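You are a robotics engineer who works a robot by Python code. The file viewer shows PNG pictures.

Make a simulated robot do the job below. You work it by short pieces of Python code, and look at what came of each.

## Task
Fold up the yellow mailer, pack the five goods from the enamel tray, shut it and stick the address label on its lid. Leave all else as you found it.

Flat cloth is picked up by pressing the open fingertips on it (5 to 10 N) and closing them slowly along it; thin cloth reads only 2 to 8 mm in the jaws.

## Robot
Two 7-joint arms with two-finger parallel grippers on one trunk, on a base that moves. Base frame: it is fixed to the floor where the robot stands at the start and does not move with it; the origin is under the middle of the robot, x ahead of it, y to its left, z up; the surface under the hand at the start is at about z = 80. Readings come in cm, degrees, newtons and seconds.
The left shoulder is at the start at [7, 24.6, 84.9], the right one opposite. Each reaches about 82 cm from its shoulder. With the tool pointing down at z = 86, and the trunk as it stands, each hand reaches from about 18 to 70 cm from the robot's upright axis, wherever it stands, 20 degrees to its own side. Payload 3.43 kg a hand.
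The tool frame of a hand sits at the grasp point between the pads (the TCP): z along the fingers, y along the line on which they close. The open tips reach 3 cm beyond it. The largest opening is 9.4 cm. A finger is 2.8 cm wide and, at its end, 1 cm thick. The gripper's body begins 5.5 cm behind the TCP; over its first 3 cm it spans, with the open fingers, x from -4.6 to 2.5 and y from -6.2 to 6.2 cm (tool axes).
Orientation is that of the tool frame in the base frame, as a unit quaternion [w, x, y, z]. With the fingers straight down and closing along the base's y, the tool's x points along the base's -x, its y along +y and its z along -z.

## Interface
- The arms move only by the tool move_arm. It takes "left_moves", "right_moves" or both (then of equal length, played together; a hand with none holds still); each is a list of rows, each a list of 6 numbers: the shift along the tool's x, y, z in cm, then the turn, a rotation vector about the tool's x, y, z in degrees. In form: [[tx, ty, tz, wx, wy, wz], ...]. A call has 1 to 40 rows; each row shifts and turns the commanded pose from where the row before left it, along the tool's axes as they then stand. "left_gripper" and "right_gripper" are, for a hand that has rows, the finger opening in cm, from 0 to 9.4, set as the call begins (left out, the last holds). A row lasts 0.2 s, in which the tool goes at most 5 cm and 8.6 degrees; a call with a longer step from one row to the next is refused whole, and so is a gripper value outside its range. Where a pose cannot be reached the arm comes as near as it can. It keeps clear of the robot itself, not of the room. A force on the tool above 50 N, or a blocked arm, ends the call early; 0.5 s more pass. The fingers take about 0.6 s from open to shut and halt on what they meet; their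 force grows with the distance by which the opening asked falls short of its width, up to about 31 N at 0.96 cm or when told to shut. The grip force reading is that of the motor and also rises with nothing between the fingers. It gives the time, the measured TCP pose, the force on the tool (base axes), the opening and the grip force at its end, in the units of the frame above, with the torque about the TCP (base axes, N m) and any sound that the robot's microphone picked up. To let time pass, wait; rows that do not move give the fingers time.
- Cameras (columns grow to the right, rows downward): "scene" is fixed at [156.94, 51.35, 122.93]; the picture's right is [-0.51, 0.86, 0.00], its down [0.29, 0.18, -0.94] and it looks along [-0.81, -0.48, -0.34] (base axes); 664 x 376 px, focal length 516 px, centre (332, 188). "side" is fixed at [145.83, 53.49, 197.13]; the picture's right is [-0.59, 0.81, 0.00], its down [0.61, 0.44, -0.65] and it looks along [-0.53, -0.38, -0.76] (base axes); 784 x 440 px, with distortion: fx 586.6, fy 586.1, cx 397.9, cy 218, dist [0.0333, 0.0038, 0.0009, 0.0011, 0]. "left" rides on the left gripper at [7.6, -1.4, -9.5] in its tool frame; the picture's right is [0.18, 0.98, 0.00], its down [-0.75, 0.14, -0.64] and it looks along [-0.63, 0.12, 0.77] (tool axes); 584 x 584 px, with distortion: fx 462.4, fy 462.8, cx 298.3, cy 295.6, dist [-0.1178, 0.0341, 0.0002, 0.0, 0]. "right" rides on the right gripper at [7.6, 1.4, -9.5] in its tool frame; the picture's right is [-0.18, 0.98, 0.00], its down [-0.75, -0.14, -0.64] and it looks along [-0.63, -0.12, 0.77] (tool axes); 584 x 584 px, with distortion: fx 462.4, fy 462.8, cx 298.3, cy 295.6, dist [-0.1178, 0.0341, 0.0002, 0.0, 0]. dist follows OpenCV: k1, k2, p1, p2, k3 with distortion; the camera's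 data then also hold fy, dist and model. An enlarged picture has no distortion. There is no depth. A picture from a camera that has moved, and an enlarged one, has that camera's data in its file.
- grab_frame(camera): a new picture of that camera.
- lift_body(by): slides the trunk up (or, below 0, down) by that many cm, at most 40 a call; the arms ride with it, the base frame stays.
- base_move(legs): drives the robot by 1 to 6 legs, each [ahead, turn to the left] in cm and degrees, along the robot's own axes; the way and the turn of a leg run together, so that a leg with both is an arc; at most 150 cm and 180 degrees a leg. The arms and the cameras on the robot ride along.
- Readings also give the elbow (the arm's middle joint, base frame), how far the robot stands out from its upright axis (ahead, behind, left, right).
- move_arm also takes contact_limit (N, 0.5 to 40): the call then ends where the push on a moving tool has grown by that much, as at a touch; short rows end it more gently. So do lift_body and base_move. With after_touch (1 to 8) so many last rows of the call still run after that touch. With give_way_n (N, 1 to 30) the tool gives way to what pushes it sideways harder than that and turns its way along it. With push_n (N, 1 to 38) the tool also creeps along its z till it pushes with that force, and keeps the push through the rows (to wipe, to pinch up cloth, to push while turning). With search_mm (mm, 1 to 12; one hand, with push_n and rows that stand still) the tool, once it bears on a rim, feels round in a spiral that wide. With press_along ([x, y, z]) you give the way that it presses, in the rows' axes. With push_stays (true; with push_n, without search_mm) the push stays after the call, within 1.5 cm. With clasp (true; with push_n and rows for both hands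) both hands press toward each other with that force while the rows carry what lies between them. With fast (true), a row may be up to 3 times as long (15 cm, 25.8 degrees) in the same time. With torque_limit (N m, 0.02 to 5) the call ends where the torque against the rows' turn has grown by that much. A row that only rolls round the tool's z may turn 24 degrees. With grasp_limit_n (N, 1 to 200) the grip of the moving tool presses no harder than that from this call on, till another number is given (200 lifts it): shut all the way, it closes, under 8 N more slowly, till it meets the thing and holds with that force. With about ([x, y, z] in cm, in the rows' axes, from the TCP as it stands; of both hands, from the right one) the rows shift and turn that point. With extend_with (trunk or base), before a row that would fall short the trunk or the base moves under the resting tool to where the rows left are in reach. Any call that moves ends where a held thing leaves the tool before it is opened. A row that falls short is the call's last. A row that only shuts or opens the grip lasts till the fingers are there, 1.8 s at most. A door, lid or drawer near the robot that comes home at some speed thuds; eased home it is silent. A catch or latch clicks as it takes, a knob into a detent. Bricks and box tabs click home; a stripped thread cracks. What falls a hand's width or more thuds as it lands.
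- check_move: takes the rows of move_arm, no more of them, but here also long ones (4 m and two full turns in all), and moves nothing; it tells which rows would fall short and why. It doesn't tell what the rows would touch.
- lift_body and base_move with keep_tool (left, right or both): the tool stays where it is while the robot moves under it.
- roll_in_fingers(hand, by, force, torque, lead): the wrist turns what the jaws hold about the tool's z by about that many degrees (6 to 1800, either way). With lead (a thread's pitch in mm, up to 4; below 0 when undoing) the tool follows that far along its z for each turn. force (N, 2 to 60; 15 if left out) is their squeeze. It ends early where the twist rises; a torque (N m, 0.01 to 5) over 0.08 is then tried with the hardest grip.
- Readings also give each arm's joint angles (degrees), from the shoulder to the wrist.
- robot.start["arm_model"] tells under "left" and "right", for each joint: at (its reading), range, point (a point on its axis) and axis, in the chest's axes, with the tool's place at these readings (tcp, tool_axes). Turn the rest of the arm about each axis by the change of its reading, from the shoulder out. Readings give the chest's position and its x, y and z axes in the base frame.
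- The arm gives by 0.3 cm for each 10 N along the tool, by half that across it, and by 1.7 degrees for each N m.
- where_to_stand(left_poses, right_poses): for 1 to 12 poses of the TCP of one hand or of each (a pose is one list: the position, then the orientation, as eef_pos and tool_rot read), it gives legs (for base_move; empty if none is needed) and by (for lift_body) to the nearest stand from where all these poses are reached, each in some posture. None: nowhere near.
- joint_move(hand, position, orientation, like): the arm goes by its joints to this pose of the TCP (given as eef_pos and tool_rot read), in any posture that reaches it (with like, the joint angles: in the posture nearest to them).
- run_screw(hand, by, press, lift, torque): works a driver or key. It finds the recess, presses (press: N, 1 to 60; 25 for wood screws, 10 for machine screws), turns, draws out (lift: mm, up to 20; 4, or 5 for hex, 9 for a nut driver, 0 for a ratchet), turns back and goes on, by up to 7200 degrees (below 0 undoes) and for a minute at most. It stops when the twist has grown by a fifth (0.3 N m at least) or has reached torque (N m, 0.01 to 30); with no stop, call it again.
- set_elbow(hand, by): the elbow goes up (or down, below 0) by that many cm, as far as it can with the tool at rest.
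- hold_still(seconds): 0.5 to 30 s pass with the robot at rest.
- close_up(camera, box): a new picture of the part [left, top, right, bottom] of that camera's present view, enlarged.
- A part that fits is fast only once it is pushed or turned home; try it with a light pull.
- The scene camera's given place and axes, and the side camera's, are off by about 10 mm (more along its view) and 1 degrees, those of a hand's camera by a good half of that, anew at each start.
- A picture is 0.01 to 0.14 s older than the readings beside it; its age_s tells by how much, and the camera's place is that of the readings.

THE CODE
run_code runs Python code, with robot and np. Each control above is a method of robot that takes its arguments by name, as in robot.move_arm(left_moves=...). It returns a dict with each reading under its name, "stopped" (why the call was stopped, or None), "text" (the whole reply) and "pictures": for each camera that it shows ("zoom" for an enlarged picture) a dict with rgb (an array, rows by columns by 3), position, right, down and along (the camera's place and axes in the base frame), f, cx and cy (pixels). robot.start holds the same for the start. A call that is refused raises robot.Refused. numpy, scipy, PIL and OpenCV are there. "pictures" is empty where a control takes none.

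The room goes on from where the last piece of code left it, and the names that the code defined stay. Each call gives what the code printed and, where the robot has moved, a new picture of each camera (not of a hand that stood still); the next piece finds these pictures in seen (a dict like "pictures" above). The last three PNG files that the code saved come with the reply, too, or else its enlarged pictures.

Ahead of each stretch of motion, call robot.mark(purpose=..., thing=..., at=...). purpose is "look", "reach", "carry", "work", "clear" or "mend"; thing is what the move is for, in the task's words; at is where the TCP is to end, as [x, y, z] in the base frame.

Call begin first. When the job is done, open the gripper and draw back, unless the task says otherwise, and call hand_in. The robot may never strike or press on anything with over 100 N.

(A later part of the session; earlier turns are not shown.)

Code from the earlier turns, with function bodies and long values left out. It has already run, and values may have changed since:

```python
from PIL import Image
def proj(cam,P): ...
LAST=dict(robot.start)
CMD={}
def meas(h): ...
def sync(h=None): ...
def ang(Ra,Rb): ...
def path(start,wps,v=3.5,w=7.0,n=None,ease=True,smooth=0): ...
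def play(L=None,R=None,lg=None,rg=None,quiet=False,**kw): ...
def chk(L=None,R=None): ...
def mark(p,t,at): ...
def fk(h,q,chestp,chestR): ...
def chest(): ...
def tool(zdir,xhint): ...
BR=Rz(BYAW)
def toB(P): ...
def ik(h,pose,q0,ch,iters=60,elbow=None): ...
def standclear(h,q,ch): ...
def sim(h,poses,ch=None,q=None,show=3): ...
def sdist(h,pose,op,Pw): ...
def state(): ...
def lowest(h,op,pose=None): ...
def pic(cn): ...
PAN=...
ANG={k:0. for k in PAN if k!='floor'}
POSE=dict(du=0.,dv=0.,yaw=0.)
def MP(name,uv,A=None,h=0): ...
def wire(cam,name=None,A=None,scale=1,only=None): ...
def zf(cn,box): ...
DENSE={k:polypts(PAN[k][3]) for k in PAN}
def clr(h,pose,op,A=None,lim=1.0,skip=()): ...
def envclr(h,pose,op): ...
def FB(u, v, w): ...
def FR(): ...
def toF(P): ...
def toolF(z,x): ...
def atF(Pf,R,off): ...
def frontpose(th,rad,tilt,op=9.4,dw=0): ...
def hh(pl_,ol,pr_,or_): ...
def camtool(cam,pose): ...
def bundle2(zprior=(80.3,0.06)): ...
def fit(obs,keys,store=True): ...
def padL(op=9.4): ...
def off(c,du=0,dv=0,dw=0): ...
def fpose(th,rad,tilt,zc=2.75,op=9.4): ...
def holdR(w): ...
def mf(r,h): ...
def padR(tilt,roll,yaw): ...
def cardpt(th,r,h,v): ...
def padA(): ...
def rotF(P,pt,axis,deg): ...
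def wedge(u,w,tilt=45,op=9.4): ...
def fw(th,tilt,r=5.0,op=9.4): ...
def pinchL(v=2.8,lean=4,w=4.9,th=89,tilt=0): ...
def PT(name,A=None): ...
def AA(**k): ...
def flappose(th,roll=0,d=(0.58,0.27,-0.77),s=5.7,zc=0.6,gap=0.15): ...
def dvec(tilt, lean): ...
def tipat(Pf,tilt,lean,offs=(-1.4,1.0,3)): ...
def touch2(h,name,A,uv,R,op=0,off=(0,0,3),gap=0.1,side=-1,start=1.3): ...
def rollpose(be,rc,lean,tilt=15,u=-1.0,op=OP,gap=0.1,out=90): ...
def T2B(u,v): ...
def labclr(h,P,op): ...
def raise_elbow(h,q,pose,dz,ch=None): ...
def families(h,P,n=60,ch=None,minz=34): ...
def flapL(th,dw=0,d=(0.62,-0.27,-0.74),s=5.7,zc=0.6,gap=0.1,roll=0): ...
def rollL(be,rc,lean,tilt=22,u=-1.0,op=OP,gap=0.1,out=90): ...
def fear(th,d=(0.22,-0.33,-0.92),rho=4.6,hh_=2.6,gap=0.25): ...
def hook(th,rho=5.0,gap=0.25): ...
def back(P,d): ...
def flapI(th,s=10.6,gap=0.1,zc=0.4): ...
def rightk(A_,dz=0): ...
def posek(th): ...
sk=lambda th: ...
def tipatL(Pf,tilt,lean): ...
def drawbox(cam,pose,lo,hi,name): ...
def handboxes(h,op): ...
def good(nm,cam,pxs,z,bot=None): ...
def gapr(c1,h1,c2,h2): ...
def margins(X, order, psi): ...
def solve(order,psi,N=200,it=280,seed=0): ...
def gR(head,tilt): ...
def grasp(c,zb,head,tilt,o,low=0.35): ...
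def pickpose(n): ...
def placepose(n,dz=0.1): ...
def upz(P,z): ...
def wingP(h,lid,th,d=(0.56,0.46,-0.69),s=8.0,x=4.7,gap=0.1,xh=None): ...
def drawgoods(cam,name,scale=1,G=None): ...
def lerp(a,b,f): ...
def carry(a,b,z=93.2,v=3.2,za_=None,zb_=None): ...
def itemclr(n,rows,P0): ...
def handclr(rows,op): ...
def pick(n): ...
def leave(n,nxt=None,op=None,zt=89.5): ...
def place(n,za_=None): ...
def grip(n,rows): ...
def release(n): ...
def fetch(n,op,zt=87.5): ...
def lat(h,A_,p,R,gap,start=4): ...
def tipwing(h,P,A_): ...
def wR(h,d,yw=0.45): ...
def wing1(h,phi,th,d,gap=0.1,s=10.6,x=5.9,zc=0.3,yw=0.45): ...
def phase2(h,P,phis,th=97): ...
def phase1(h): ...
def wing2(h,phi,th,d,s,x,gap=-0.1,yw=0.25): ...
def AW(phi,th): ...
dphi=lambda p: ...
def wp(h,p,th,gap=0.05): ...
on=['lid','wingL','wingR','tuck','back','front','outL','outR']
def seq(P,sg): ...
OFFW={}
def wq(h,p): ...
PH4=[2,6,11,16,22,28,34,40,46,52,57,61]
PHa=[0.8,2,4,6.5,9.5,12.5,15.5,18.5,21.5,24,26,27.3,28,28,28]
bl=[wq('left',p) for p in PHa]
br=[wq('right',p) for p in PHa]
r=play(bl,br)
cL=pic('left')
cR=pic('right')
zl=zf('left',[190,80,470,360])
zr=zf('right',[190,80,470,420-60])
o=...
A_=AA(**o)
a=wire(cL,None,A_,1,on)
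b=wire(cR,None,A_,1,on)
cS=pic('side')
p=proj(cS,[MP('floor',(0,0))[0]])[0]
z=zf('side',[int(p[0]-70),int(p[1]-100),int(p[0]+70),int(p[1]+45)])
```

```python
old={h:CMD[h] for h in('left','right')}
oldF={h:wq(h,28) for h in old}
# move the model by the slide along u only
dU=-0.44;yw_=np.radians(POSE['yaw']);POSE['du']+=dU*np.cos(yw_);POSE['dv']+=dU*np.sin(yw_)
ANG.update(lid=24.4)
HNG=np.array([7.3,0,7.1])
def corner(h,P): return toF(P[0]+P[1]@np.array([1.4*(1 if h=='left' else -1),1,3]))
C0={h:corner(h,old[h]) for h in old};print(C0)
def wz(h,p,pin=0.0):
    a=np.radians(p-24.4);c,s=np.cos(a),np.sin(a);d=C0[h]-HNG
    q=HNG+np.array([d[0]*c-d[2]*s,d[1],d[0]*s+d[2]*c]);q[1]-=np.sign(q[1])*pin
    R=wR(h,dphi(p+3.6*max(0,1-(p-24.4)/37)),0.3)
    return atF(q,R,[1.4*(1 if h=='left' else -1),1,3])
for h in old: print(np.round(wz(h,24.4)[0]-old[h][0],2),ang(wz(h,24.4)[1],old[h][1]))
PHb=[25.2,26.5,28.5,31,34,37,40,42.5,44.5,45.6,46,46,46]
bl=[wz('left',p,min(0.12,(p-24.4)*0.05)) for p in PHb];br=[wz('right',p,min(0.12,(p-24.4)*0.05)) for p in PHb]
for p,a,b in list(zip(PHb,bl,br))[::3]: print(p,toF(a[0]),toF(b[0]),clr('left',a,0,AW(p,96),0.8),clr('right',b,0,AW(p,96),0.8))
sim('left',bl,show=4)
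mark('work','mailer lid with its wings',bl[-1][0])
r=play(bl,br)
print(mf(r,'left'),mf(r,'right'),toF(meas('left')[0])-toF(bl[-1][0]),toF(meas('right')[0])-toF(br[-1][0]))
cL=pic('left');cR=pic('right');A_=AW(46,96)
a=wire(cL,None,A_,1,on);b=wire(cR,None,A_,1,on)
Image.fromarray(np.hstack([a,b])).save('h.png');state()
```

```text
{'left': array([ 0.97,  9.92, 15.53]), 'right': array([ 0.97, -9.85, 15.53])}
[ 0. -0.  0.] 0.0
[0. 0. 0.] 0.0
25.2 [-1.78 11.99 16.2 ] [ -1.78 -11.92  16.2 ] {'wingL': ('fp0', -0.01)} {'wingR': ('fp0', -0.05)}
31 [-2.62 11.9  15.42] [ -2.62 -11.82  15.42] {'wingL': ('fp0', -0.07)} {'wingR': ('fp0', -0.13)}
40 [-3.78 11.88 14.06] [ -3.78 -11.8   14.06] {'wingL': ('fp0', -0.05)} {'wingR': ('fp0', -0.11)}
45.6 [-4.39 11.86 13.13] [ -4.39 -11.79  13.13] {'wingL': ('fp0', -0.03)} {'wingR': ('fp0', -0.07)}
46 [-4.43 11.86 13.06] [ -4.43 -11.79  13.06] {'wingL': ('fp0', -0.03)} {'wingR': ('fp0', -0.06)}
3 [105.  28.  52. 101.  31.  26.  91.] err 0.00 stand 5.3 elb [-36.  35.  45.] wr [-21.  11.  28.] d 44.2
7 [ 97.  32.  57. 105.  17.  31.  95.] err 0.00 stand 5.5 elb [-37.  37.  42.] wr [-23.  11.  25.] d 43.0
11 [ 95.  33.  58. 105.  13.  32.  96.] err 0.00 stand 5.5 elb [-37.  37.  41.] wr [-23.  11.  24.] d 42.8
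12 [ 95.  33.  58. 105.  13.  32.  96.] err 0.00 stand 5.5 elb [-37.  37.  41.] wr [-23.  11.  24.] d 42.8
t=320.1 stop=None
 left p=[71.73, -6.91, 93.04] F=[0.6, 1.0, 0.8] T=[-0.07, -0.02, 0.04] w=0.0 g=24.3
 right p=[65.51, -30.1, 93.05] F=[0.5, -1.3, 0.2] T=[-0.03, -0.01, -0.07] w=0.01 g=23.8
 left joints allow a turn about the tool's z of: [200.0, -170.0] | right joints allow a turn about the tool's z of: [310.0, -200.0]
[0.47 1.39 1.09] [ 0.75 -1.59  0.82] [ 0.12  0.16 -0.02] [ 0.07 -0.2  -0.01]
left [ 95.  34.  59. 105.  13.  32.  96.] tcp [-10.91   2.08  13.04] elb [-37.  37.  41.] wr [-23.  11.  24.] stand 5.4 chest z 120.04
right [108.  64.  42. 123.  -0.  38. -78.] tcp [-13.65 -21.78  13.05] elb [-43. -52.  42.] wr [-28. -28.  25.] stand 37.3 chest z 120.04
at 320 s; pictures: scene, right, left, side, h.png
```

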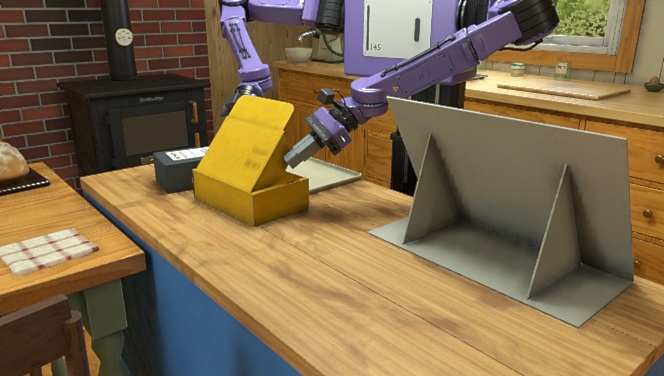

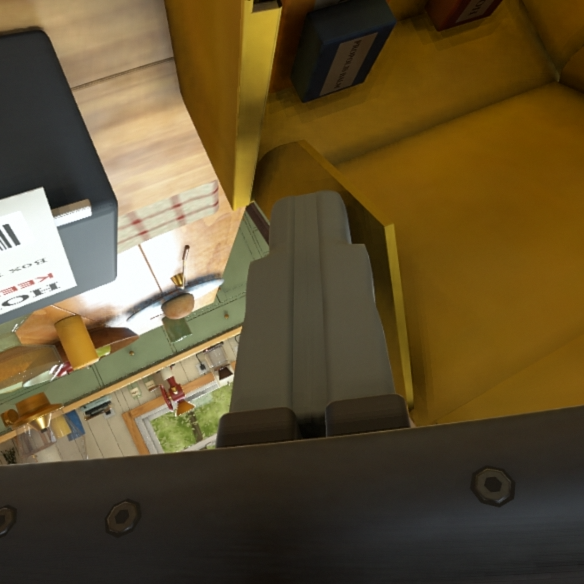

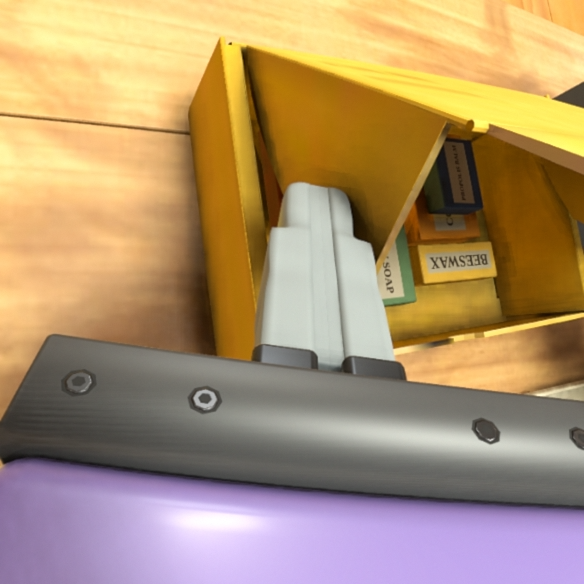

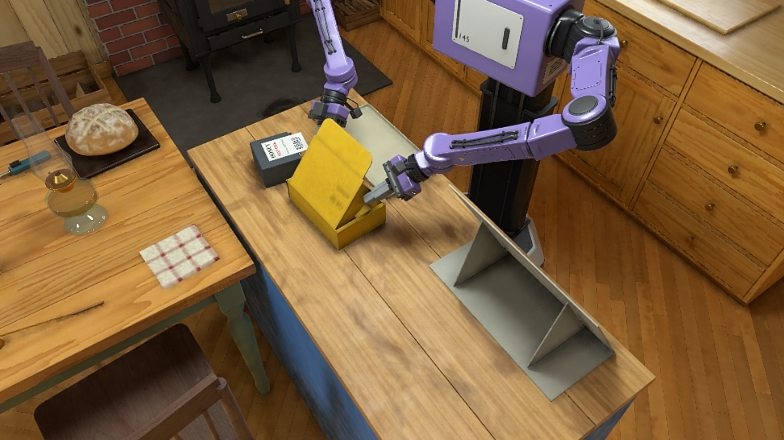

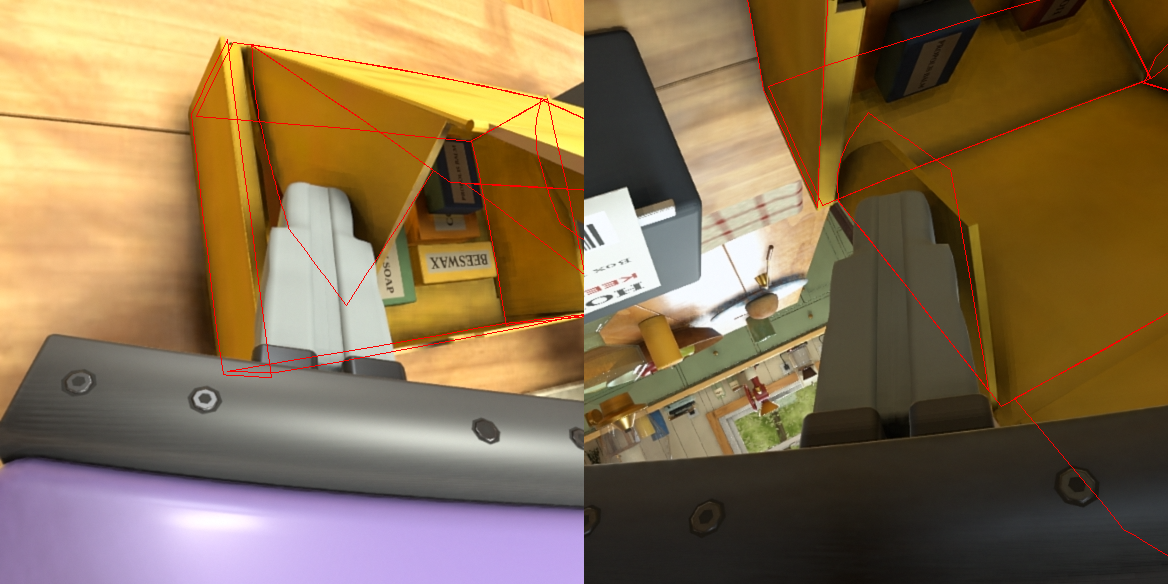

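```python
ANG.update(lid=38,wingL=95,wingR=95)
o=fit([(cL,'wingL',(27.9,10.2),(448,122)),(cL,'lid',(28.55,9.75),(470,125)),(cR,'wingR',(25.75,-16.25),(389,224)),(cR,'wingR',(20.5,-16.25),(301,141)),(cR,'lid',(14.3,-10.2),(250,203)),(cL,'lid',(14.3,10.2),(246,45)),(cL,'outL',PAN['outL'][3][2],(222,39))][:-1],['lid','wingL','wingR','du','dv'],store=False)
A_=AA(**o)
for h in('left','right'):
    nm='wingL' if h=='left' else 'wingR'
    Rp,t=PT(nm,A_);P=meas(h);sg=1 if h=='left' else -1
    q=(toB(P[0]+P[1]@np.array([1.4*sg,1,3]))-t)@Rp
    print(h,q[0]-14.3,abs(q[1])-10.2,q[2],tipwing(h,P,A_))
print(POSE)
def pinchL(phi,th,al=10,s=10.2,x=2.6,backoff=0):
    A=AW(phi,th);Rp,t=PT('wingL',A);W=BR@Rp;es,ex=W[:,0],W[:,1]
    a=np.radians(al);z=-es*np.cos(a)-ex*np.sin(a);xx=es*np.sin(a)-ex*np.cos(a)
    R=tool(z,xx);return (MP('wingL',(14.3+s,10.2+x),A)[0]-z*(3+backoff),R)
for al in(8,12,16):
  print(al,[(k,clr('left',pinchL(10,th,al,backoff=b),op,AW(10,th),1.6,skip=('wingL',))) for k,(th,b,op) in enumerate([(70,3.5,4),(70,0,4),(70,0,0.6),(95,0,0.6)])])
ps=path(CMD['left'],[pinchL(10,70,12,backoff=3.5),pinchL(10,70,12),pinchL(12,95,12)]+[pinchL(p,95,12) for p in(20,30,40,50,58,64)])
sim('left',ps)
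for p in(50,58,62,64,66): print(p,clr('left',pinchL(p,95,12),0.6,AW(p,95),1.6,skip=('wingL',)),clr('left',pinchL(p,95,12),2.2,AW(p,95),1.6,skip=('wingL',)),lowest(pinchL(p,95,12)) if False else '')
print([j['range'] for j in robot.start['arm_model']['left']['joints']] if 'joints' in robot.start['arm_model']['left'] else robot.start['arm_model']['left'])
```

```text
{'lid': 40.16, 'wingL': 95.0, 'wingR': 95.65, 'du': -8.05, 'dv': -10.16} res [ 0. -6. 12.  0. -1. -7. -1. -8.  6. -6.  0.  0.]
left 9.812943492123399 3.2117357647334774 0.13017287121227633 (np.float64(9.210633357001122), np.float64(4.494698938686836))
right 9.846734029221807 3.2529650090475357 -0.21095396526922566 (np.float64(9.249565454153679), np.float64(4.514787654535404))
{'du': np.float64(-7.977232143895046), 'dv': np.float64(-10.350724728869935), 'yaw': -6.43, 'dw': 0.0}
8 [(0, {}), (1, {'tuck': ('body', 1.44)}), (2, {'lid': ('fm0', 1.25), 'tuck': ('body', 1.44)}), (3, {'lid': ('fp0', 1.11), 'tuck': ('body', 0.79)})]
12 [(0, {}), (1, {}), (2, {'lid': ('fp0', 1.27)}), (3, {'lid': ('fp0', 1.13), 'tuck': ('body', 1.4)})]
16 [(0, {}), (1, {}), (2, {'lid': ('fm0', 1.29)}), (3, {'lid': ('fp0', 1.16)})]
2 [120.  14.  40.  97.  73.  22.  66.] err 0.00 stand 8.8 elb [-36.  28.  53.] wr [-19.   8.  32.] d 45.9
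5 [120.   6.  47.  77. 104.  54.  13.] err 0.02 stand 13.4 elb [-36.  24.  53.] wr [-13.   3.  40.] d 52.5
8 [118.   1.  43.  74. 103.  50.  32.] err 0.00 stand 13.8 elb [-35.  21.  52.] wr [-12.   1.  37.] d 53.4
11 [125.  -5.  35.  87.  91.  37.  72.] err 0.00 stand 12.9 elb [-37.  19.  55.] wr [-17.   0.  34.] d 49.6
14 [127. -13.  29. 103.  30.  45. 136.] err 0.00 stand 12.4 elb [-37.  15.  55.] wr [-26.   1.  27.] d 43.7
17 [114. -22.  22. 103.   1.  80. 147.] err 0.02 stand 12.8 elb [-36.  11.  48.] wr [-31.   2.  16.] d 43.8
18 [110. -22.  21. 101.  -3.  86. 145.] err 0.02 stand 12.9 elb [-35.  11.  47.] wr [-31.   2.  15.] d 44.4
50 {'lid': ('fp0', 1.13), 'tuck': ('body', 1.4)} {'lid': ('fp0', 1.06), 'tuck': ('body', 1.4)} 
58 {'lid': ('fp0', 1.13), 'tuck': ('body', 1.4)} {'lid': ('fp0', 1.06), 'tuck': ('body', 1.4)} 
62 {'lid': ('fp0', 1.13), 'tuck': ('body', 1.4), 'outL': ('fm0', 1.12), 'spL': ('fm0', 1.12), 'inL': ('fm0', 1.13)} {'lid': ('fp0', 1.06), 'tuck': ('body', 1.4), 'outL': ('fm0', 1.1), 'spL': ('fm0', 1.1), 'inL': ('fm0', 1.16)} 
64 {'lid': ('fp0', 1.13), 'tuck': ('body', 1.4), 'efL': ('fm0', 1.31), 'outL': ('fm0', 0.75), 'spL': ('fm0', 0.74), 'inL': ('fm0', 0.76)} {'lid': ('fp0', 1.06), 'tuck': ('body', 1.4), 'efL': ('fm0', 1.31), 'outL': ('fm0', 0.73), 'spL': ('fm0', 0.73), 'inL': ('fm0', 0.81)} 
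66 {'front': ('fm1', 1.32), 'lid': ('fp0', 1.13), 'tuck': ('body', 1.4), 'efL': ('fm0', 0.94), 'outL': ('fm0', 0.38), 'spL': ('fm0', 0.38), 'inL': ('fm0', 0.38)} {'front': ('fm1', 1.32), 'lid': ('fp0', 1.06), 'tuck': ('body', 1.4), 'efL': ('fm0', 0.94), 'outL': ('fm0', 0.36), 'spL': ('fm0', 0.36), 'inL': ('fm0', 0.5)} 
{'at': [158.15, 24.3, 5.33, 51.05, 104.78, 134.03, 118.77], 'range': [[-66.0, 170.0], [-23.0, 147.0], [-147.0, 147.0], [2.0, 144.0], [-164.0, 164.0], [-164.0, 164.0], [-172.0, 172.0]], 'point': [[6.99, 17.7, 0.01], [6.99, 24.62, 0.01], [9.94, 28.2, 7.36], [19.59, 36.29, 23.51], [28.72, 39.46, 28.99], [50.17, 43.84, 35.16], [50.17, 43.84, 29.66]], 'axis': [[0.0, -1.0, -0.0001], [-0.9282, 0.0, 0.3721], [-0.3392, -0.4115, -0.846], [-0.0663, 0.9075, -0.4148], [-0.943, -0.1929, -0.2712], [-0.7593, 0.4165, 0.4999], [-0.0003, 0.0001, 1.0]], 'slides': [False, False, False, False, False, False, False], 'tcp': [50.17, 43.84, 16.16], 'tool_axes': [[-1.0, -0.0005, -0.0003], [-0.0005, 1.0, -0.0001], [0.0003, -0.0001, -1.0]]}
at 320 s; pictures: none, as the robot has not moved
```

```python
ANG.update(lid=40.2);POSE['du']=-8.03;POSE['dv']=-10.25
TC=np.array([0,1.,3])
def tipc(h,P): return toF(P[0]+P[1]@TC)
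C1={h:tipc(h,CMD[h]) for h in('left','right')};print(C1)
def wb(h,p,out):
    a=np.radians(p-40.2);c,s=np.cos(a),np.sin(a);d=C1[h]-HNG
    q=HNG+np.array([d[0]*c-d[2]*s,d[1],d[0]*s+d[2]*c]);q[1]+=np.sign(q[1])*out
    return atF(q,wR(h,dphi(p+7.3),0.3),TC)
for h in C1: print(np.round(wb(h,40.2,0)[0]-CMD[h][0],2),ang(wb(h,40.2,0)[1],CMD[h][1]))
seqp=[(38,0),(33,0),(27,0),(21,0.2),(17,0.8),(14.5,1.7),(13.5,2.6),(13,3.2)]
bl=[wb('left',*a) for a in seqp];br=[wb('right',*a) for a in seqp]
bl[-1]=off(bl[-1],-0.2,0.2,0.8)
for h,P in(('left',bl[-1]),('right',br[-1])): print(toF(P[0]),clr(h,P,0,AW(12,68),2.0),envclr(h,P,0))
hov=pinchL(12,70,12,backoff=4.0)
up=path(bl[-1],[off(hov,-0.5,1.2,-0.3),hov],v=2.2,w=8)
for i,P in enumerate(up): print(i,toF(P[0]),clr('left',P,min(4,i*2.5+1),AW(12,69),1.5))
sim('left',bl+up)
```

```text
{'left': array([-2.55,  9.66, 11.56]), 'right': array([-2.55, -9.77, 11.56])}
[-0.  0. -0.] 0.00047032570072302844
[-0.  0. -0.] 0.0004703257007367529
[-1.16 15.14 18.19] {'wingL': ('fp0', 0.62)} tab 15.0(fm0) disp 30.1(fp0)
[ -0.96 -15.05  17.39] {'wingR': ('fp0', 0.53)} tab 14.2(fm0) disp 6.6(fm0)
0 [-1.08 14.86 18.72] {'wingL': ('fp0', 0.1)}
1 [-0.92 14.31 19.78] {'wingL': ('fp0', 0.06)}
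2 [-0.76 13.76 20.85] {'wingL': ('fp0', 0.84)}
3 [-0.6  13.21 21.91] {'wingL': ('fp0', 1.45)}
4 [-0.32 12.42 22.83] {}
5 [ 0.03 11.59 23.03] {}
2 [104.  29.  53. 102.  30.  27.  91.] err 0.00 stand 5.5 elb [-36.  35.  45.] wr [-21.  11.  28.] d 43.8
5 [114.  24.  43.  98.  53.  16.  83.] err 0.00 stand 4.5 elb [-36.  33.  49.] wr [-18.  12.  30.] d 45.5
8 [125.  14.  31.  98.  76.   6.  76.] err 0.01 stand 4.7 elb [-37.  29.  54.] wr [-18.  13.  33.] d 45.6
11 [125.  10.  41.  88. 106.  39.  23.] err 0.01 stand 10.1 elb [-37.  26.  55.] wr [-15.   6.  39.] d 49.1
13 [125.   5.  43.  82. 108.  48.  17.] err 0.00 stand 12.7 elb [-37.  24.  55.] wr [-14.   3.  40.] d 51.1
at 320 s; pictures: none, as the robot has not moved
```

```python
bl[-1]=off(bl[-1],0,0.3,0.2);br[-1]=off(br[-1],0,-0.2,0)
mid=lerp(bl[-1],hov,0.35);mid=(FB(-1.1,14.9,21.3),mid[1])
up1=path(bl[-1],[mid],v=2.0,w=8,ease=False)
mark('mend','mailer lid with its wings',mid[0])
r=play(bl+up1,br)
up2=path(mid,[off(lerp(mid,hov,0.5),0,0,0.9),hov],v=2.2,w=8)
for i,P in enumerate(up2): print(i,toF(P[0]),clr('left',P,min(4,i*2.5+2),AW(12,69),1.5))
mark('reach','left wing of the mailer lid',hov[0])
r=play(up2,None,lg=4.0)
cL=pic('left');cR=pic('right');A_=AW(12,69)
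a=wire(cL,None,A_,1,on);b=wire(cR,None,A_,1,on)
Image.fromarray(np.hstack([a,b])).save('h.png');state()
```

```text
t=322.8 stop=None
 left p=[75.7, -4.62, 101.3] F=[-0.1, 0.8, 0.6] T=[-0.02, -0.01, -0.04] w=0.0 g=24.0
 right p=[68.0, -33.92, 97.41] F=[-0.1, 0.6, 0.0] T=[0.0, -0.01, -0.03] w=0.01 g=24.0
 left joints allow a turn about the tool's z of: [360.0, -40.0] | right joints allow a turn about the tool's z of: [310.0, -220.0]
0 [-0.91 14.35 21.89] {}
1 [-0.54 13.24 23.07] {}
2 [-0.16 12.14 23.04] {}
3 [ 0.03 11.59 23.03] {}
  ! left off by [-0.09  1.13 -0.05] 6.6 deg
t=325.2 stop=None
 left p=[75.68, -7.21, 102.98] F=[0.0, -0.6, 0.4] T=[-0.04, 0.03, 0.01] w=4.02 g=0.1
 left hand out of reach, approached as far as the arm can: row 3 (row 3: the arm would meet the robot's body; short by 0.6 cm and 3.0 degrees) | left joints allow a turn about the tool's z of: [360.0, 0.0]
left [140. -16.  15.  88.  21. -25. 168.] tcp [-6.96  2.36 22.98] elb [-41.  14.  59.] wr [-15.   6.  40.] stand 10.6 chest z 120.03
right [131.  59.  26. 118.  40.  24. -99.] tcp [-10.74 -25.25  17.56] elb [-44. -51.  49.] wr [-23. -31.  31.] stand 40.3 chest z 120.03
at 325 s; pictures: scene, right, left, side, h.png
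```

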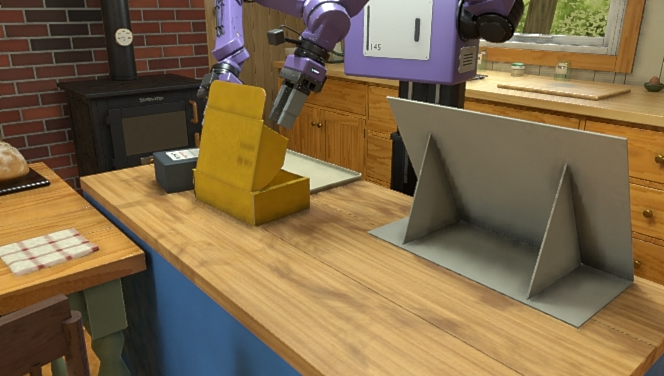

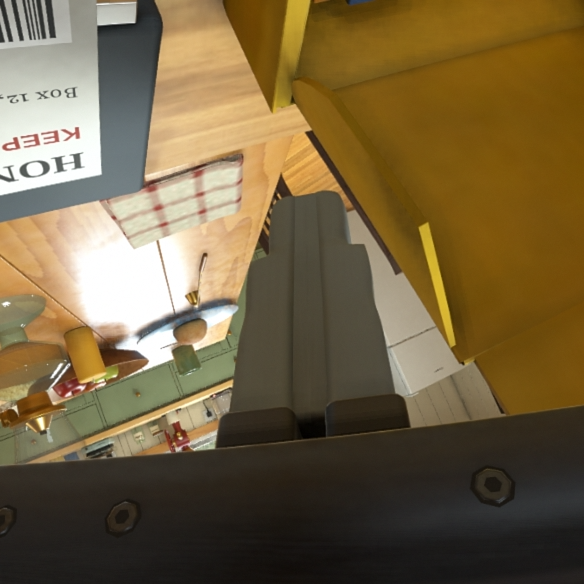

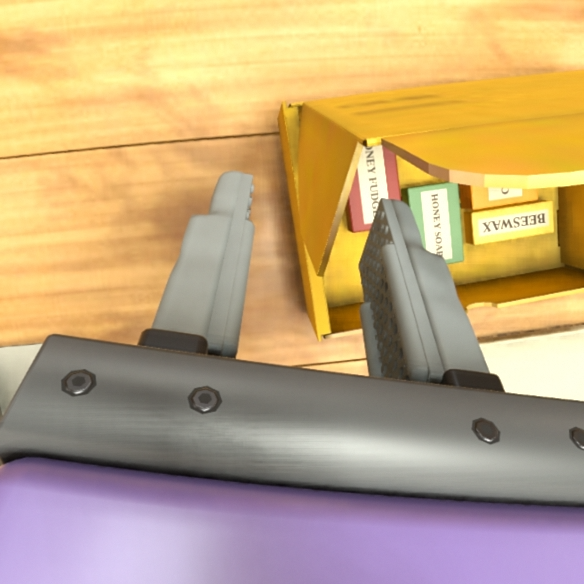

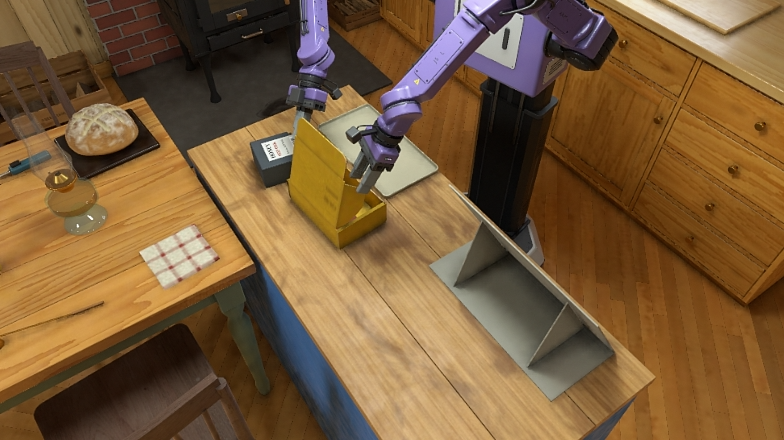

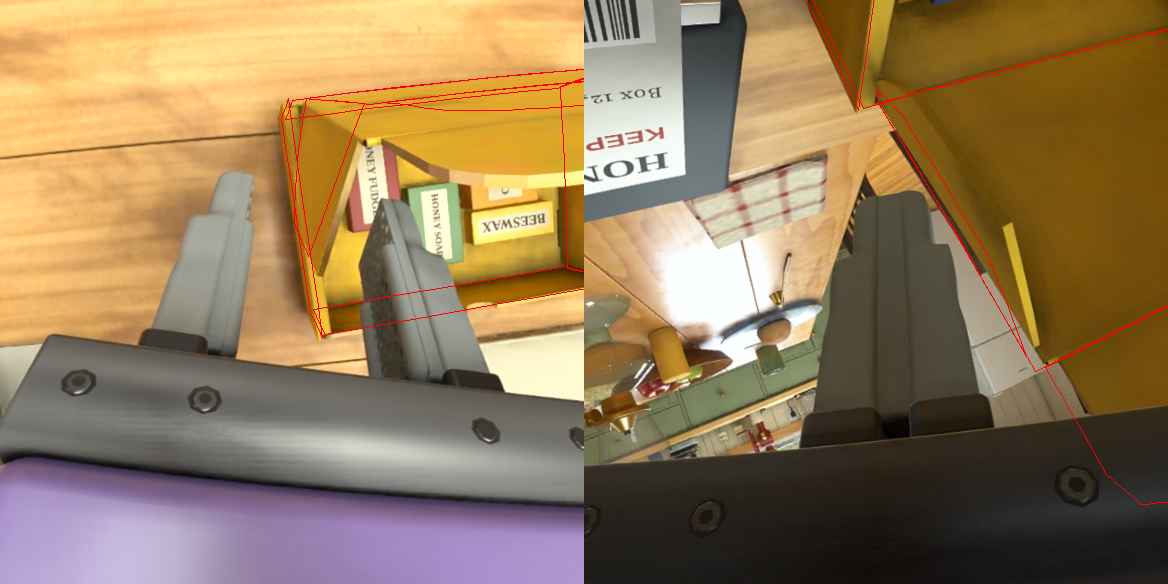

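```python
sync('left')
ANG.update(lid=17,wingL=73,wingR=73)
o=fit([(cL,'wingL',(27.9,10.2),(361,143)),(cL,'wingL',(25.75,16.25),(321,274)),(cL,'lid',(14.3,10.2),(304,103)),(cR,'wingR',(25.75,-16.25),(424,224)),(cR,'wingR',(27.9,-10.2),(451,345)),(cR,'lid',(14.3,-10.2),(294,102)),(cL,'tuck',(34.8,7.7),(480,180))],['lid','wingL','wingR','du','dv','tuck'],store=False)
A_=AA(**o)
a=wire(cL,None,A_,1,on);b=wire(cR,None,A_,1,on)
Image.fromarray(np.hstack([a,b])).save('h.png')
```

```text
{'lid': 15.41, 'wingL': 75.74, 'wingR': 71.76, 'du': -8.16, 'dv': -10.03, 'tuck': 1.62} res [-1. -9. -0.  1. -1. -2. -1. -2.  5.  1.  5. -2. 83.  0.]
at 325 s; pictures: h.png
```

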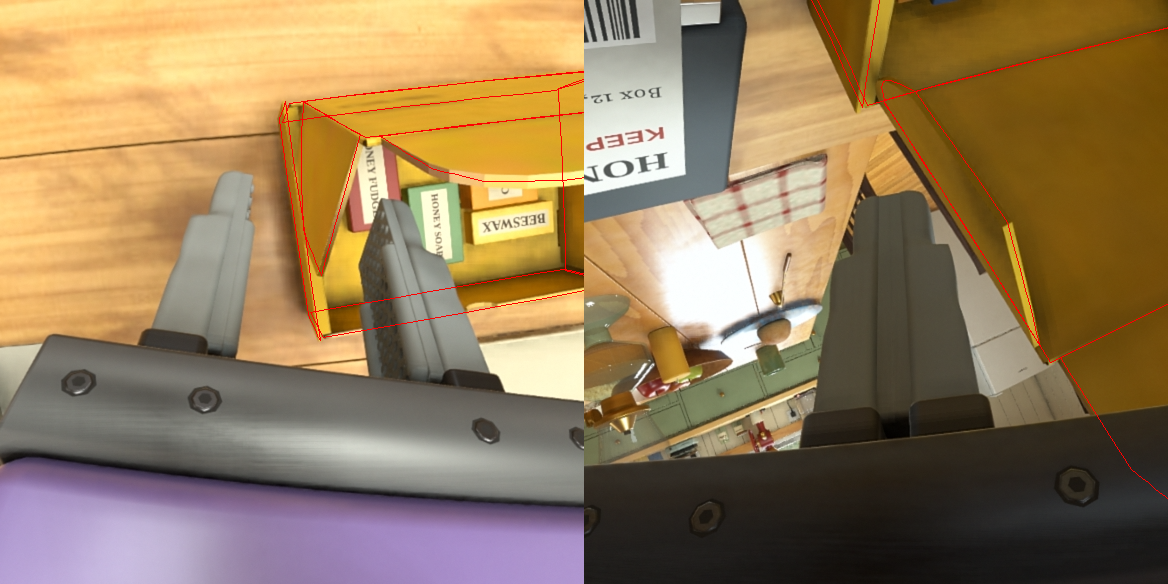

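```python
ANG.update(lid=15.4,wingL=75.7,wingR=71.8,tuck=1.5);POSE['du']=-8.14;POSE['dv']=-10.08
def arc(al=12,thp=78): return [pinchL(15.4,thp,al,backoff=2),pinchL(15.4,thp,al),pinchL(16,86,al),pinchL(18,94,al)]+[pinchL(p,94,al) for p in(24,32,40,48,56,63)]
print(chk(arc(),None))
q=LAST['left_joint angles'];P=meas('left')
for dz in(0,-1,-2,-3,-4,-6,-8):
    q2=raise_elbow('left',q,P,dz) if dz else q
    print(dz,np.round(q2),np.round(toB(fk('left',q2,*chest())[2][3])))
for nm,P in(('pinch',arc()[1]),('18',arc()[3]),('40',arc()[6]),('63',arc()[-1])):
    f=families('left',P,50);print(nm)
    for a in f[::max(1,len(f)//9)]: print('  ',a)
```

```text
left hand would fall short: row 1, 3, 4 (row 1: the arm would meet the robot's body; short by 2.6 cm and 8.0 degrees; another posture of the arm reaches the last pose; with extend_with the robot looks for a place from which the rows are in reach)
0 [140. -16.  15.  88.  21. -25. 168.] [-41.  14.  59.]
-1 [140. -16.  15.  88.  21. -25. 168.] [-41.  14.  59.]
-2 [140. -16.  15.  88.  21. -25. 168.] [-41.  14.  59.]
-3 [140. -16.  15.  88.  21. -25. 168.] [-41.  14.  59.]
-4 [140. -16.  15.  88.  21. -25. 168.] [-41.  14.  59.]
-6 [140. -16.  15.  88.  21. -25. 168.] [-41.  14.  59.]
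-8 [140. -16.  15.  88.  21. -25. 168.] [-41.  14.  59.]
pinch
   (array([ 133.,  -22.,   14.,   82.,    3.,  -24., -166.]), np.float64(12.5), array([-40.,  11.,  56.]))
   (array([ 125.,   -4.,   33.,   82.,  -49.,  -35., -128.]), np.float64(12.5), array([-37.,  19.,  55.]))
   (array([ 118.,    6.,   46.,   82.,  -66.,  -47., -118.]), np.float64(12.5), array([-35.,  24.,  52.]))
   (array([133., -20.,  16.,  82., 163.,  24.,   7.]), np.float64(12.5), array([-39.,  12.,  56.]))
   (array([131., -15.,  21.,  82., 145.,  26.,  19.]), np.float64(12.5), array([-39.,  15.,  56.]))
   (array([125.,  -3.,  34.,  82., 110.,  36.,  35.]), np.float64(12.5), array([-36.,  20.,  54.]))
   (array([120.,   3.,  41.,  82.,  97.,  43.,  37.]), np.float64(12.5), array([-36.,  23.,  53.]))
   (array([115.,   8.,  49.,  82.,  85.,  50.,  38.]), np.float64(12.5), array([-35.,  25.,  51.]))
   (array([108.,  13.,  59.,  82.,  72.,  59.,  35.]), np.float64(12.2), array([-34.,  27.,  48.]))
18
   (array([ 134.,  -22.,   18.,   84.,  -22.,  -22., -127.]), np.float64(12.8), array([-40.,  11.,  56.]))
   (array([ 133.,  -19.,   21.,   84.,  -30.,  -24., -121.]), np.float64(12.8), array([-40.,  12.,  56.]))
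   (array([112.,   9.,  54.,  84., -79., -57., -90.]), np.float64(12.8), array([-34.,  25.,  49.]))
   (array([108.,  11.,  59.,  84., -83., -62., -89.]), np.float64(12.8), array([-34.,  26.,  48.]))
   (array([102.,  14.,  67.,  84., -87., -69., -88.]), np.float64(12.1), array([-34.,  28.,  45.]))
   (array([129., -11.,  28.,  84., 114.,  31.,  59.]), np.float64(12.8), array([-38.,  16.,  56.]))
   (array([124.,  -3.,  37.,  84.,  96.,  39.,  63.]), np.float64(12.8), array([-36.,  20.,  54.]))
   (array([120.,   1.,  43.,  84.,  86.,  45.,  63.]), np.float64(12.8), array([-36.,  22.,  53.]))
   (array([103.,  14.,  66.,  84.,  57.,  67.,  55.]), np.float64(12.3), array([-34.,  27.,  45.]))
   (array([98., 16., 72., 84., 51., 73., 52.]), np.float64(11.5), array([-34.,  28.,  43.]))
   (array([97., 16., 73., 84., 49., 74., 51.]), np.float64(11.3), array([-34.,  28.,  43.]))
   (array([88., 18., 85., 84., 37., 83., 44.]), np.float64(9.9), array([-34.,  29.,  39.]))
40
   (array([ 132.,  -22.,   23.,  104., -131.,  -37.,  -11.]), np.float64(12.0), array([-40.,  11.,  56.]))
   (array([ 132.,  -22.,   23.,  104., -131.,  -37.,  -11.]), np.float64(12.1), array([-40.,  11.,  56.]))
   (array([ 131.,  -19.,   24.,  104., -130.,  -39.,  -14.]), np.float64(12.1), array([-39.,  12.,  56.]))
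   (array([ 128.,  -13.,   28.,  104., -127.,  -43.,  -21.]), np.float64(12.1), array([-38.,  15.,  55.]))
   (array([ 123.,   -5.,   34.,  104., -126.,  -50.,  -29.]), np.float64(12.1), array([-36.,  19.,  54.]))
   (array([ 115.,    5.,   42.,  103., -126.,  -58.,  -38.]), np.float64(12.1), array([-35.,  24.,  50.]))
   (array([  96.,   20.,   62.,  103., -129.,  -73.,  -54.]), np.float64(11.4), array([-34.,  31.,  42.]))
   (array([122.,  -3.,  35., 103.,  27.,  52., 123.]), np.float64(12.1), array([-36.,  20.,  53.]))
   (array([100.,  17.,  58., 103.,  13.,  70.,  91.]), np.float64(11.8), array([-34.,  29.,  44.]))
   (array([ 83.,  24.,  76., 103.,   2.,  80.,  72.]), np.float64(10.4), array([-35.,  33.,  36.]))
63
   (array([ 112.,  -22.,   20.,  102., -133.,  -85.,   14.]), np.float64(12.5), array([-35.,  11.,  47.]))
   (array([ 112.,  -22.,   20.,  102., -133.,  -85.,   14.]), np.float64(12.5), array([-35.,  11.,  47.]))
   (array([ 112.,  -22.,   20.,  102., -133.,  -85.,   14.]), np.float64(12.5), array([-35.,  11.,  47.]))
   (array([ 112.,  -22.,   20.,  102., -133.,  -85.,   14.]), np.float64(12.5), array([-35.,  11.,  47.]))
   (array([ 106.,  -10.,   28.,  102., -139.,  -89.,    4.]), np.float64(12.5), array([-34.,  17.,  45.]))
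   (array([  98.,    2.,   37.,  102., -147.,  -92.,   -7.]), np.float64(12.3), array([-33.,  23.,  42.]))
   (array([  96.,    5.,   40.,  102., -149.,  -92.,  -11.]), np.float64(11.8), array([-33.,  24.,  41.]))
   (array([112., -22.,  20., 102.,  -2.,  85., 145.]), np.float64(12.5), array([-35.,  11.,  47.]))
   (array([112., -22.,  20., 102.,  -2.,  85., 145.]), np.float64(12.5), array([-35.,  11.,  47.]))
   (array([109., -15.,  24., 102.,  -7.,  87., 138.]), np.float64(12.5), array([-34.,  14.,  46.]))
   (array([107., -11.,  27., 102., -11.,  89., 133.]), np.float64(12.5), array([-34.,  16.,  46.]))
   (array([103.,  -4.,  32., 102., -17.,  91., 125.]), np.float64(12.5), array([-33.,  20.,  44.]))
   (array([ 84.,  16.,  53., 102., -34.,  92., 100.]), np.float64(10.2), array([-34.,  29.,  35.]))
at 325 s; pictures: scene, side
```

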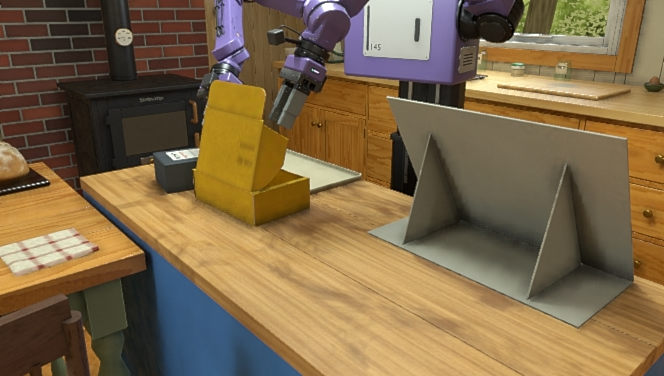

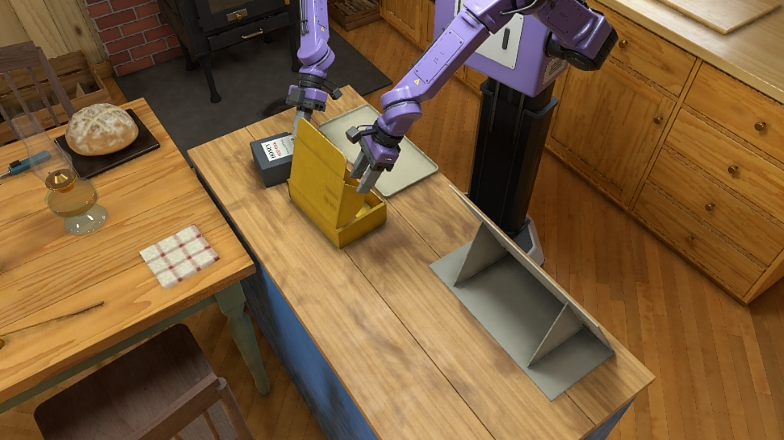

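```python
q0=np.array(LAST['left_joint angles']);ch=chest()
hov=pinchL(15.4,78,12,backoff=4.2)
for like in([118,6,46,82,90,45,38],[105,15,62,84,65,62,38],[95,20,75,84,50,70,35]):
    q1,e,_=ik('left',hov,like,ch);print(np.round(q1),round(e,2))
    for t in np.linspace(0,1,7)[1:-1]:
        q=q0+(q1-q0)*t;p,R,pts,_=fk('left',q,*ch);print('   ',toF(p),np.round(FR().T@R[:,2],2),clr('left',(p,R),4,AA(),2.0),standclear('left',q,ch))
def pinchR(phi,th,al=13,s=9.8,x=3.6,backoff=0):
    A=AW(phi,th);Rp,t=PT('wingR',A);W=BR@Rp;es,ex=W[:,0],-W[:,1]
    a=np.radians(al);z=-es*np.cos(a)-ex*np.sin(a);xx=es*np.sin(a)-ex*np.cos(a)
    R=tool(z,-xx);return (MP('wingR',(14.3+s,-10.2-x),A)[0]-z*(3+backoff),R)
arcR=[pinchR(15.4,74,backoff=4),pinchR(15.4,74),pinchR(16,86),pinchR(18,94)]+[pinchR(p,94) for p in(24,32,40,48,56,60)]
print(chk(None,arcR));sim('right',path(CMD['right'],arcR))
for p,P in zip((15.4,15.4,16,18,24,32,40,48,56,60),arcR): print(p,clr('right',P,0.6,AW(p,94),1.5,skip=('wingR',)),envclr('right',P,0.6))
```

```text
[124.   8.  47.  88.  91.  49.  38.] 0.0
    [ 1.63  8.7  24.06] [ 0.56 -0.3  -0.77] {'lid': ('fm0', 0.06), 'tuck': ('fp0', -0.33), 'wingL': ('fm0', 0.63)} 13.5
    [ 3.39  7.22 25.41] [ 0.67 -0.32 -0.67] {'lid': ('fp0', 1.67), 'tuck': ('fp1', -0.57)} 14.6
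    [ 4.45  7.7  26.08] [ 0.74 -0.26 -0.62] {'tuck': ('fp2', -0.71)} 15.1
    [ 4.22  9.19 25.6 ] [ 0.74 -0.15 -0.66] {'tuck': ('fp2', -0.96)} 14.4
    [ 2.36 10.6  24.2 ] [ 0.64 -0.06 -0.76] {'lid': ('fp0', 0.4), 'tuck': ('fp1', -0.64), 'wingL': ('fp0', 1.84)} 13.1
[110.  18.  64.  88.  69.  66.  34.] 0.0
    [ 1.29  7.07 23.12] [ 0.56 -0.33 -0.76] {'lid': ('fm0', -0.48), 'tuck': ('fm1', -0.66), 'wingL': ('fm0', 1.07)} 14.2
    [ 2.84  4.52 24.27] [ 0.67 -0.37 -0.64] {'lid': ('fp0', 0.68), 'tuck': ('fm2', -0.97)} 15.1
    [ 3.91  4.68 25.09] [ 0.75 -0.3  -0.59] {'lid': ('fp0', 1.74), 'tuck': ('fp2', -0.91)} 15.6
    [ 3.85  6.57 24.88] [ 0.75 -0.18 -0.63] {'lid': ('fp0', 1.49), 'tuck': ('fp2', -0.87)} 15.7
    [ 2.18  9.01 23.81] [ 0.66 -0.07 -0.75] {'lid': ('fp0', 0.23), 'tuck': ('fp1', -0.42), 'wingL': ('fm0', 0.93)} 14.1
[100.  21.  77.  88.  56.  76.  29.] 0.0
    [ 0.85  5.63 22.33] [ 0.55 -0.36 -0.75] {'lid': ('fm0', -0.48), 'tuck': ('fm0', -0.49)} 14.6
    [ 2.1   2.09 23.41] [ 0.67 -0.41 -0.62] {'lid': ('fm0', -0.0), 'tuck': ('fm2', -0.91)} 15.7
    [ 3.16  1.92 24.51] [ 0.76 -0.34 -0.56] {'lid': ('fp0', 1.0), 'tuck': ('fm2', -0.98)} 16.1
    [ 3.32  4.19 24.62] [ 0.77 -0.2  -0.61] {'lid': ('fp0', 1.01), 'tuck': ('fm2', -0.97)} 15.7
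    [ 1.94  7.6  23.75] [ 0.67 -0.08 -0.74] {'lid': ('fm0', -0.04), 'tuck': ('fp0', -0.38), 'wingL': ('fm0', 0.54)} 14.6
every row is in reach
2 [ 141.   35.   22.  116.   70.   32. -114.] err 0.01 stand 35.8 elb [-41. -42.  57.] wr [-21. -25.  36.] d 38.1
5 [ 135.   24.   24.  109.   78.   37. -116.] err 0.00 stand 33.3 elb [-38. -37.  57.] wr [-19. -21.  35.] d 41.3
8 [135.  19.  24. 114.  57.  42. -78.] err 0.00 stand 31.4 elb [-37. -35.  58.] wr [-22. -18.  33.] d 39.2
11 [125.  13.  21. 123.   8.  70. -46.] err 0.00 stand 31.5 elb [-34. -32.  54.] wr [-29. -17.  24.] d 35.2
14 [112.  -2.  15. 118. -10. 100. -38.] err 0.00 stand 31.8 elb [-31. -24.  48.] wr [-33. -17.  15.] d 37.3
15.4 {} tab 18.6(fp0) disp 11.6(fm0)
15.4 {'tuck': ('motor', 1.27)} tab 15.0(fp0) disp 8.2(fm0)
16 {'tuck': ('motor', 1.07)} tab 15.0(fp0) disp 8.5(fm0)
18 {'tuck': ('motor', 0.88)} tab 14.7(fm0) disp 8.6(fm0)
24 {'tuck': ('motor', 0.88)} tab 13.9(fm0) disp 8.0(fm0)
32 {'tuck': ('motor', 0.88)} tab 12.6(fm0) disp 7.3(fm0)
40 {'tuck': ('motor', 0.88)} tab 11.1(cam) disp 6.7(fm0)
48 {'tuck': ('motor', 0.88)} tab 7.7(cam) disp 6.3(fm0)
56 {'tuck': ('motor', 0.88), 'outR': ('fm0', 1.18), 'spR': ('fm0', 1.18), 'inR': ('fm0', 1.18)} tab 4.3(cam) disp 6.0(fm0)
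60 {'tuck': ('motor', 0.88), 'efR': ('fm0', 0.99), 'outR': ('fm0', 0.44), 'spR': ('fm0', 0.43), 'inR': ('fm0', 0.44)} tab 2.6(cam) disp 6.0(fm0)
at 325 s; pictures: scene, side
```

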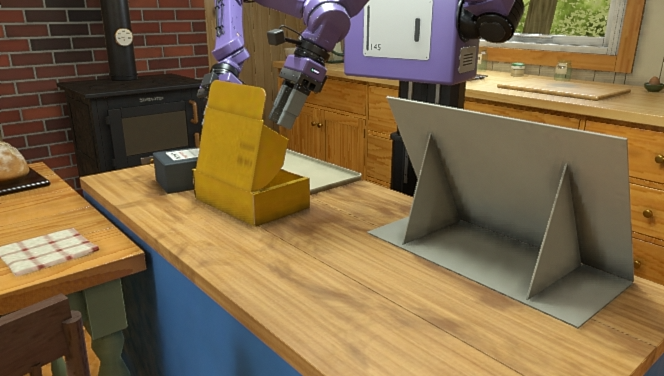

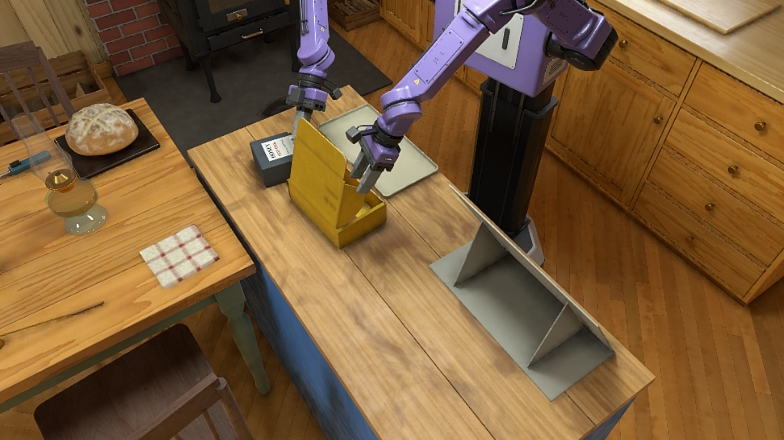

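```python
def wl(p,out=0.0,s=9.6,x=3.7,th=94):
    A=AW(p,th);R=wR('left',dphi(p+4),0.3)
    P=lat('left',A,MP('wingL',(14.3+s,10.2+x),A)[0]-R@TC,R,0.0)
    return off(P,0,out,0)
wait=wl(15.4,2.0)
print(toF(wait[0]),clr('left',wait,0,AA(),2))
midL=lerp(CMD['left'],wait,0.55);midL=(FB(-1.5,14.6,21.4),midL[1])
hovR=pinchR(15.4,73,14,10.0,3.4,backoff=4.0)
midR=lerp(CMD['right'],hovR,0.35);midR=(FB(-1.3,-14.9,21.6),midR[1])
L1=path(CMD['left'],[midL],v=2.2,w=8,n=4,ease=False);R1=path(CMD['right'],[midR],v=2.2,w=8,n=4,ease=False)
L2=path(midL,[wait],v=2.2,w=8,n=5);R2=path(midR,[off(lerp(midR,hovR,0.5),0,0,0.8),hovR],v=2.2,w=8,n=5)
for i,(a,b) in enumerate(zip(L1+L2,R1+R2)): print(i,toF(a[0]),clr('left',a,max(0,3-1.5*i),AA(),1.2),toF(b[0]),clr('right',b,0 if i<4 else 4,AA(),1.2))
print(chk(L1+L2,R1+R2))
ps=[wl(15.4,0)]+[wl(p) for p in(24,32,40,46)]
print(chk(L1+L2+ps,R1+R2+[pinchR(p,94,14,10,3.4) for p in(15.4,24,32,40,46)]))
```

```text
[-0.33 14.06 17.26] {'wingL': ('fp0', 0.55)}
0 [-0.54 13.02 22.59] {} [ -0.95 -15.28  18.44] {}
1 [-0.86 13.55 22.19] {} [ -1.06 -15.16  19.49] {}
2 [-1.18 14.07 21.8 ] {} [ -1.18 -15.03  20.55] {}
3 [-1.5 14.6 21.4] {} [ -1.3 -14.9  21.6] {}
4 [-1.35 14.53 20.88] {} [ -1.37 -14.5   21.86] {}
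5 [-1.06 14.4  19.85] {'wingL': ('fp0', 1.07)} [ -1.51 -13.7   22.37] {}
6 [-0.77 14.26 18.81] {'wingL': ('fp0', 0.87)} [ -1.65 -12.89  22.48] {}
7 [-0.48 14.13 17.77] {'wingL': ('fp0', 0.67)} [ -1.79 -12.09  22.19] {}
8 [-0.33 14.06 17.26] {'wingL': ('fp0', 0.55)} [ -1.86 -11.69  22.05] {}
every row is in reach
every row is in reach
at 325 s; pictures: scene, side
```

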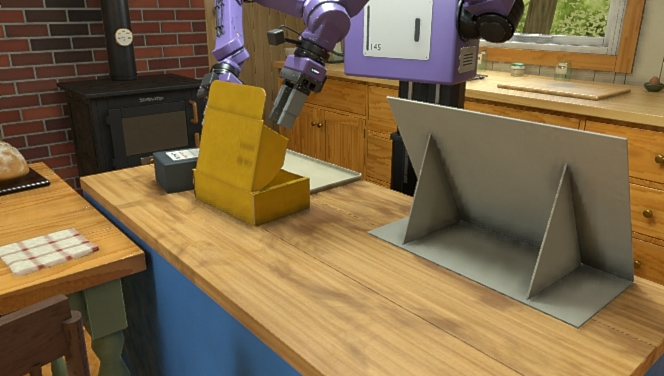

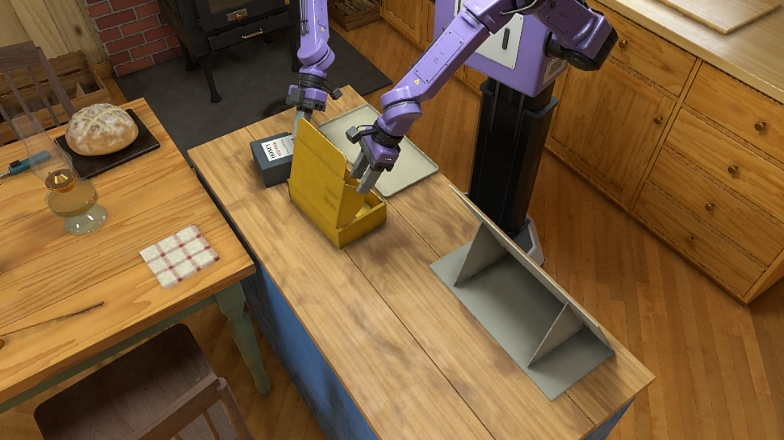

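```python
mark('reach','right wing of the mailer lid',hovR[0])
r=play(L1,R1,lg=0,quiet=True);r=play(L2,R2,rg=3.6)
cL=pic('left');cR=pic('right');A_=AA()
a=wire(cL,None,A_,1,on);b=wire(cR,None,A_,1,on)
Image.fromarray(np.hstack([a,b])).save('h.png');state()
```

```text
t=328.2 stop=None
 left p=[76.1, -5.61, 97.43] F=[0.5, -0.7, 0.5] T=[0.01, 0.02, 0.01] w=0.01 g=24.5
 right p=[67.94, -30.38, 102.07] F=[-0.5, 1.0, 0.7] T=[0.05, -0.03, -0.03] w=3.65 g=0.0
 left joints allow a turn about the tool's z of: [260.0, -170.0] | right joints allow a turn about the tool's z of: [320.0, -40.0]
left [123.  13.  30.  96.  14.   4. 140.] tcp [-6.78  4.01 17.43] elb [-37.  28.  54.] wr [-17.  13.  31.] stand 3.7 chest z 119.99
right [ 143.   29.   24.  114.   81.   39. -127.] tcp [-11.2  -21.7   22.07] elb [-41. -40.  59.] wr [-20. -22.  39.] stand 34.0 chest z 119.99
at 328 s; pictures: scene, right, left, side, h.png
```

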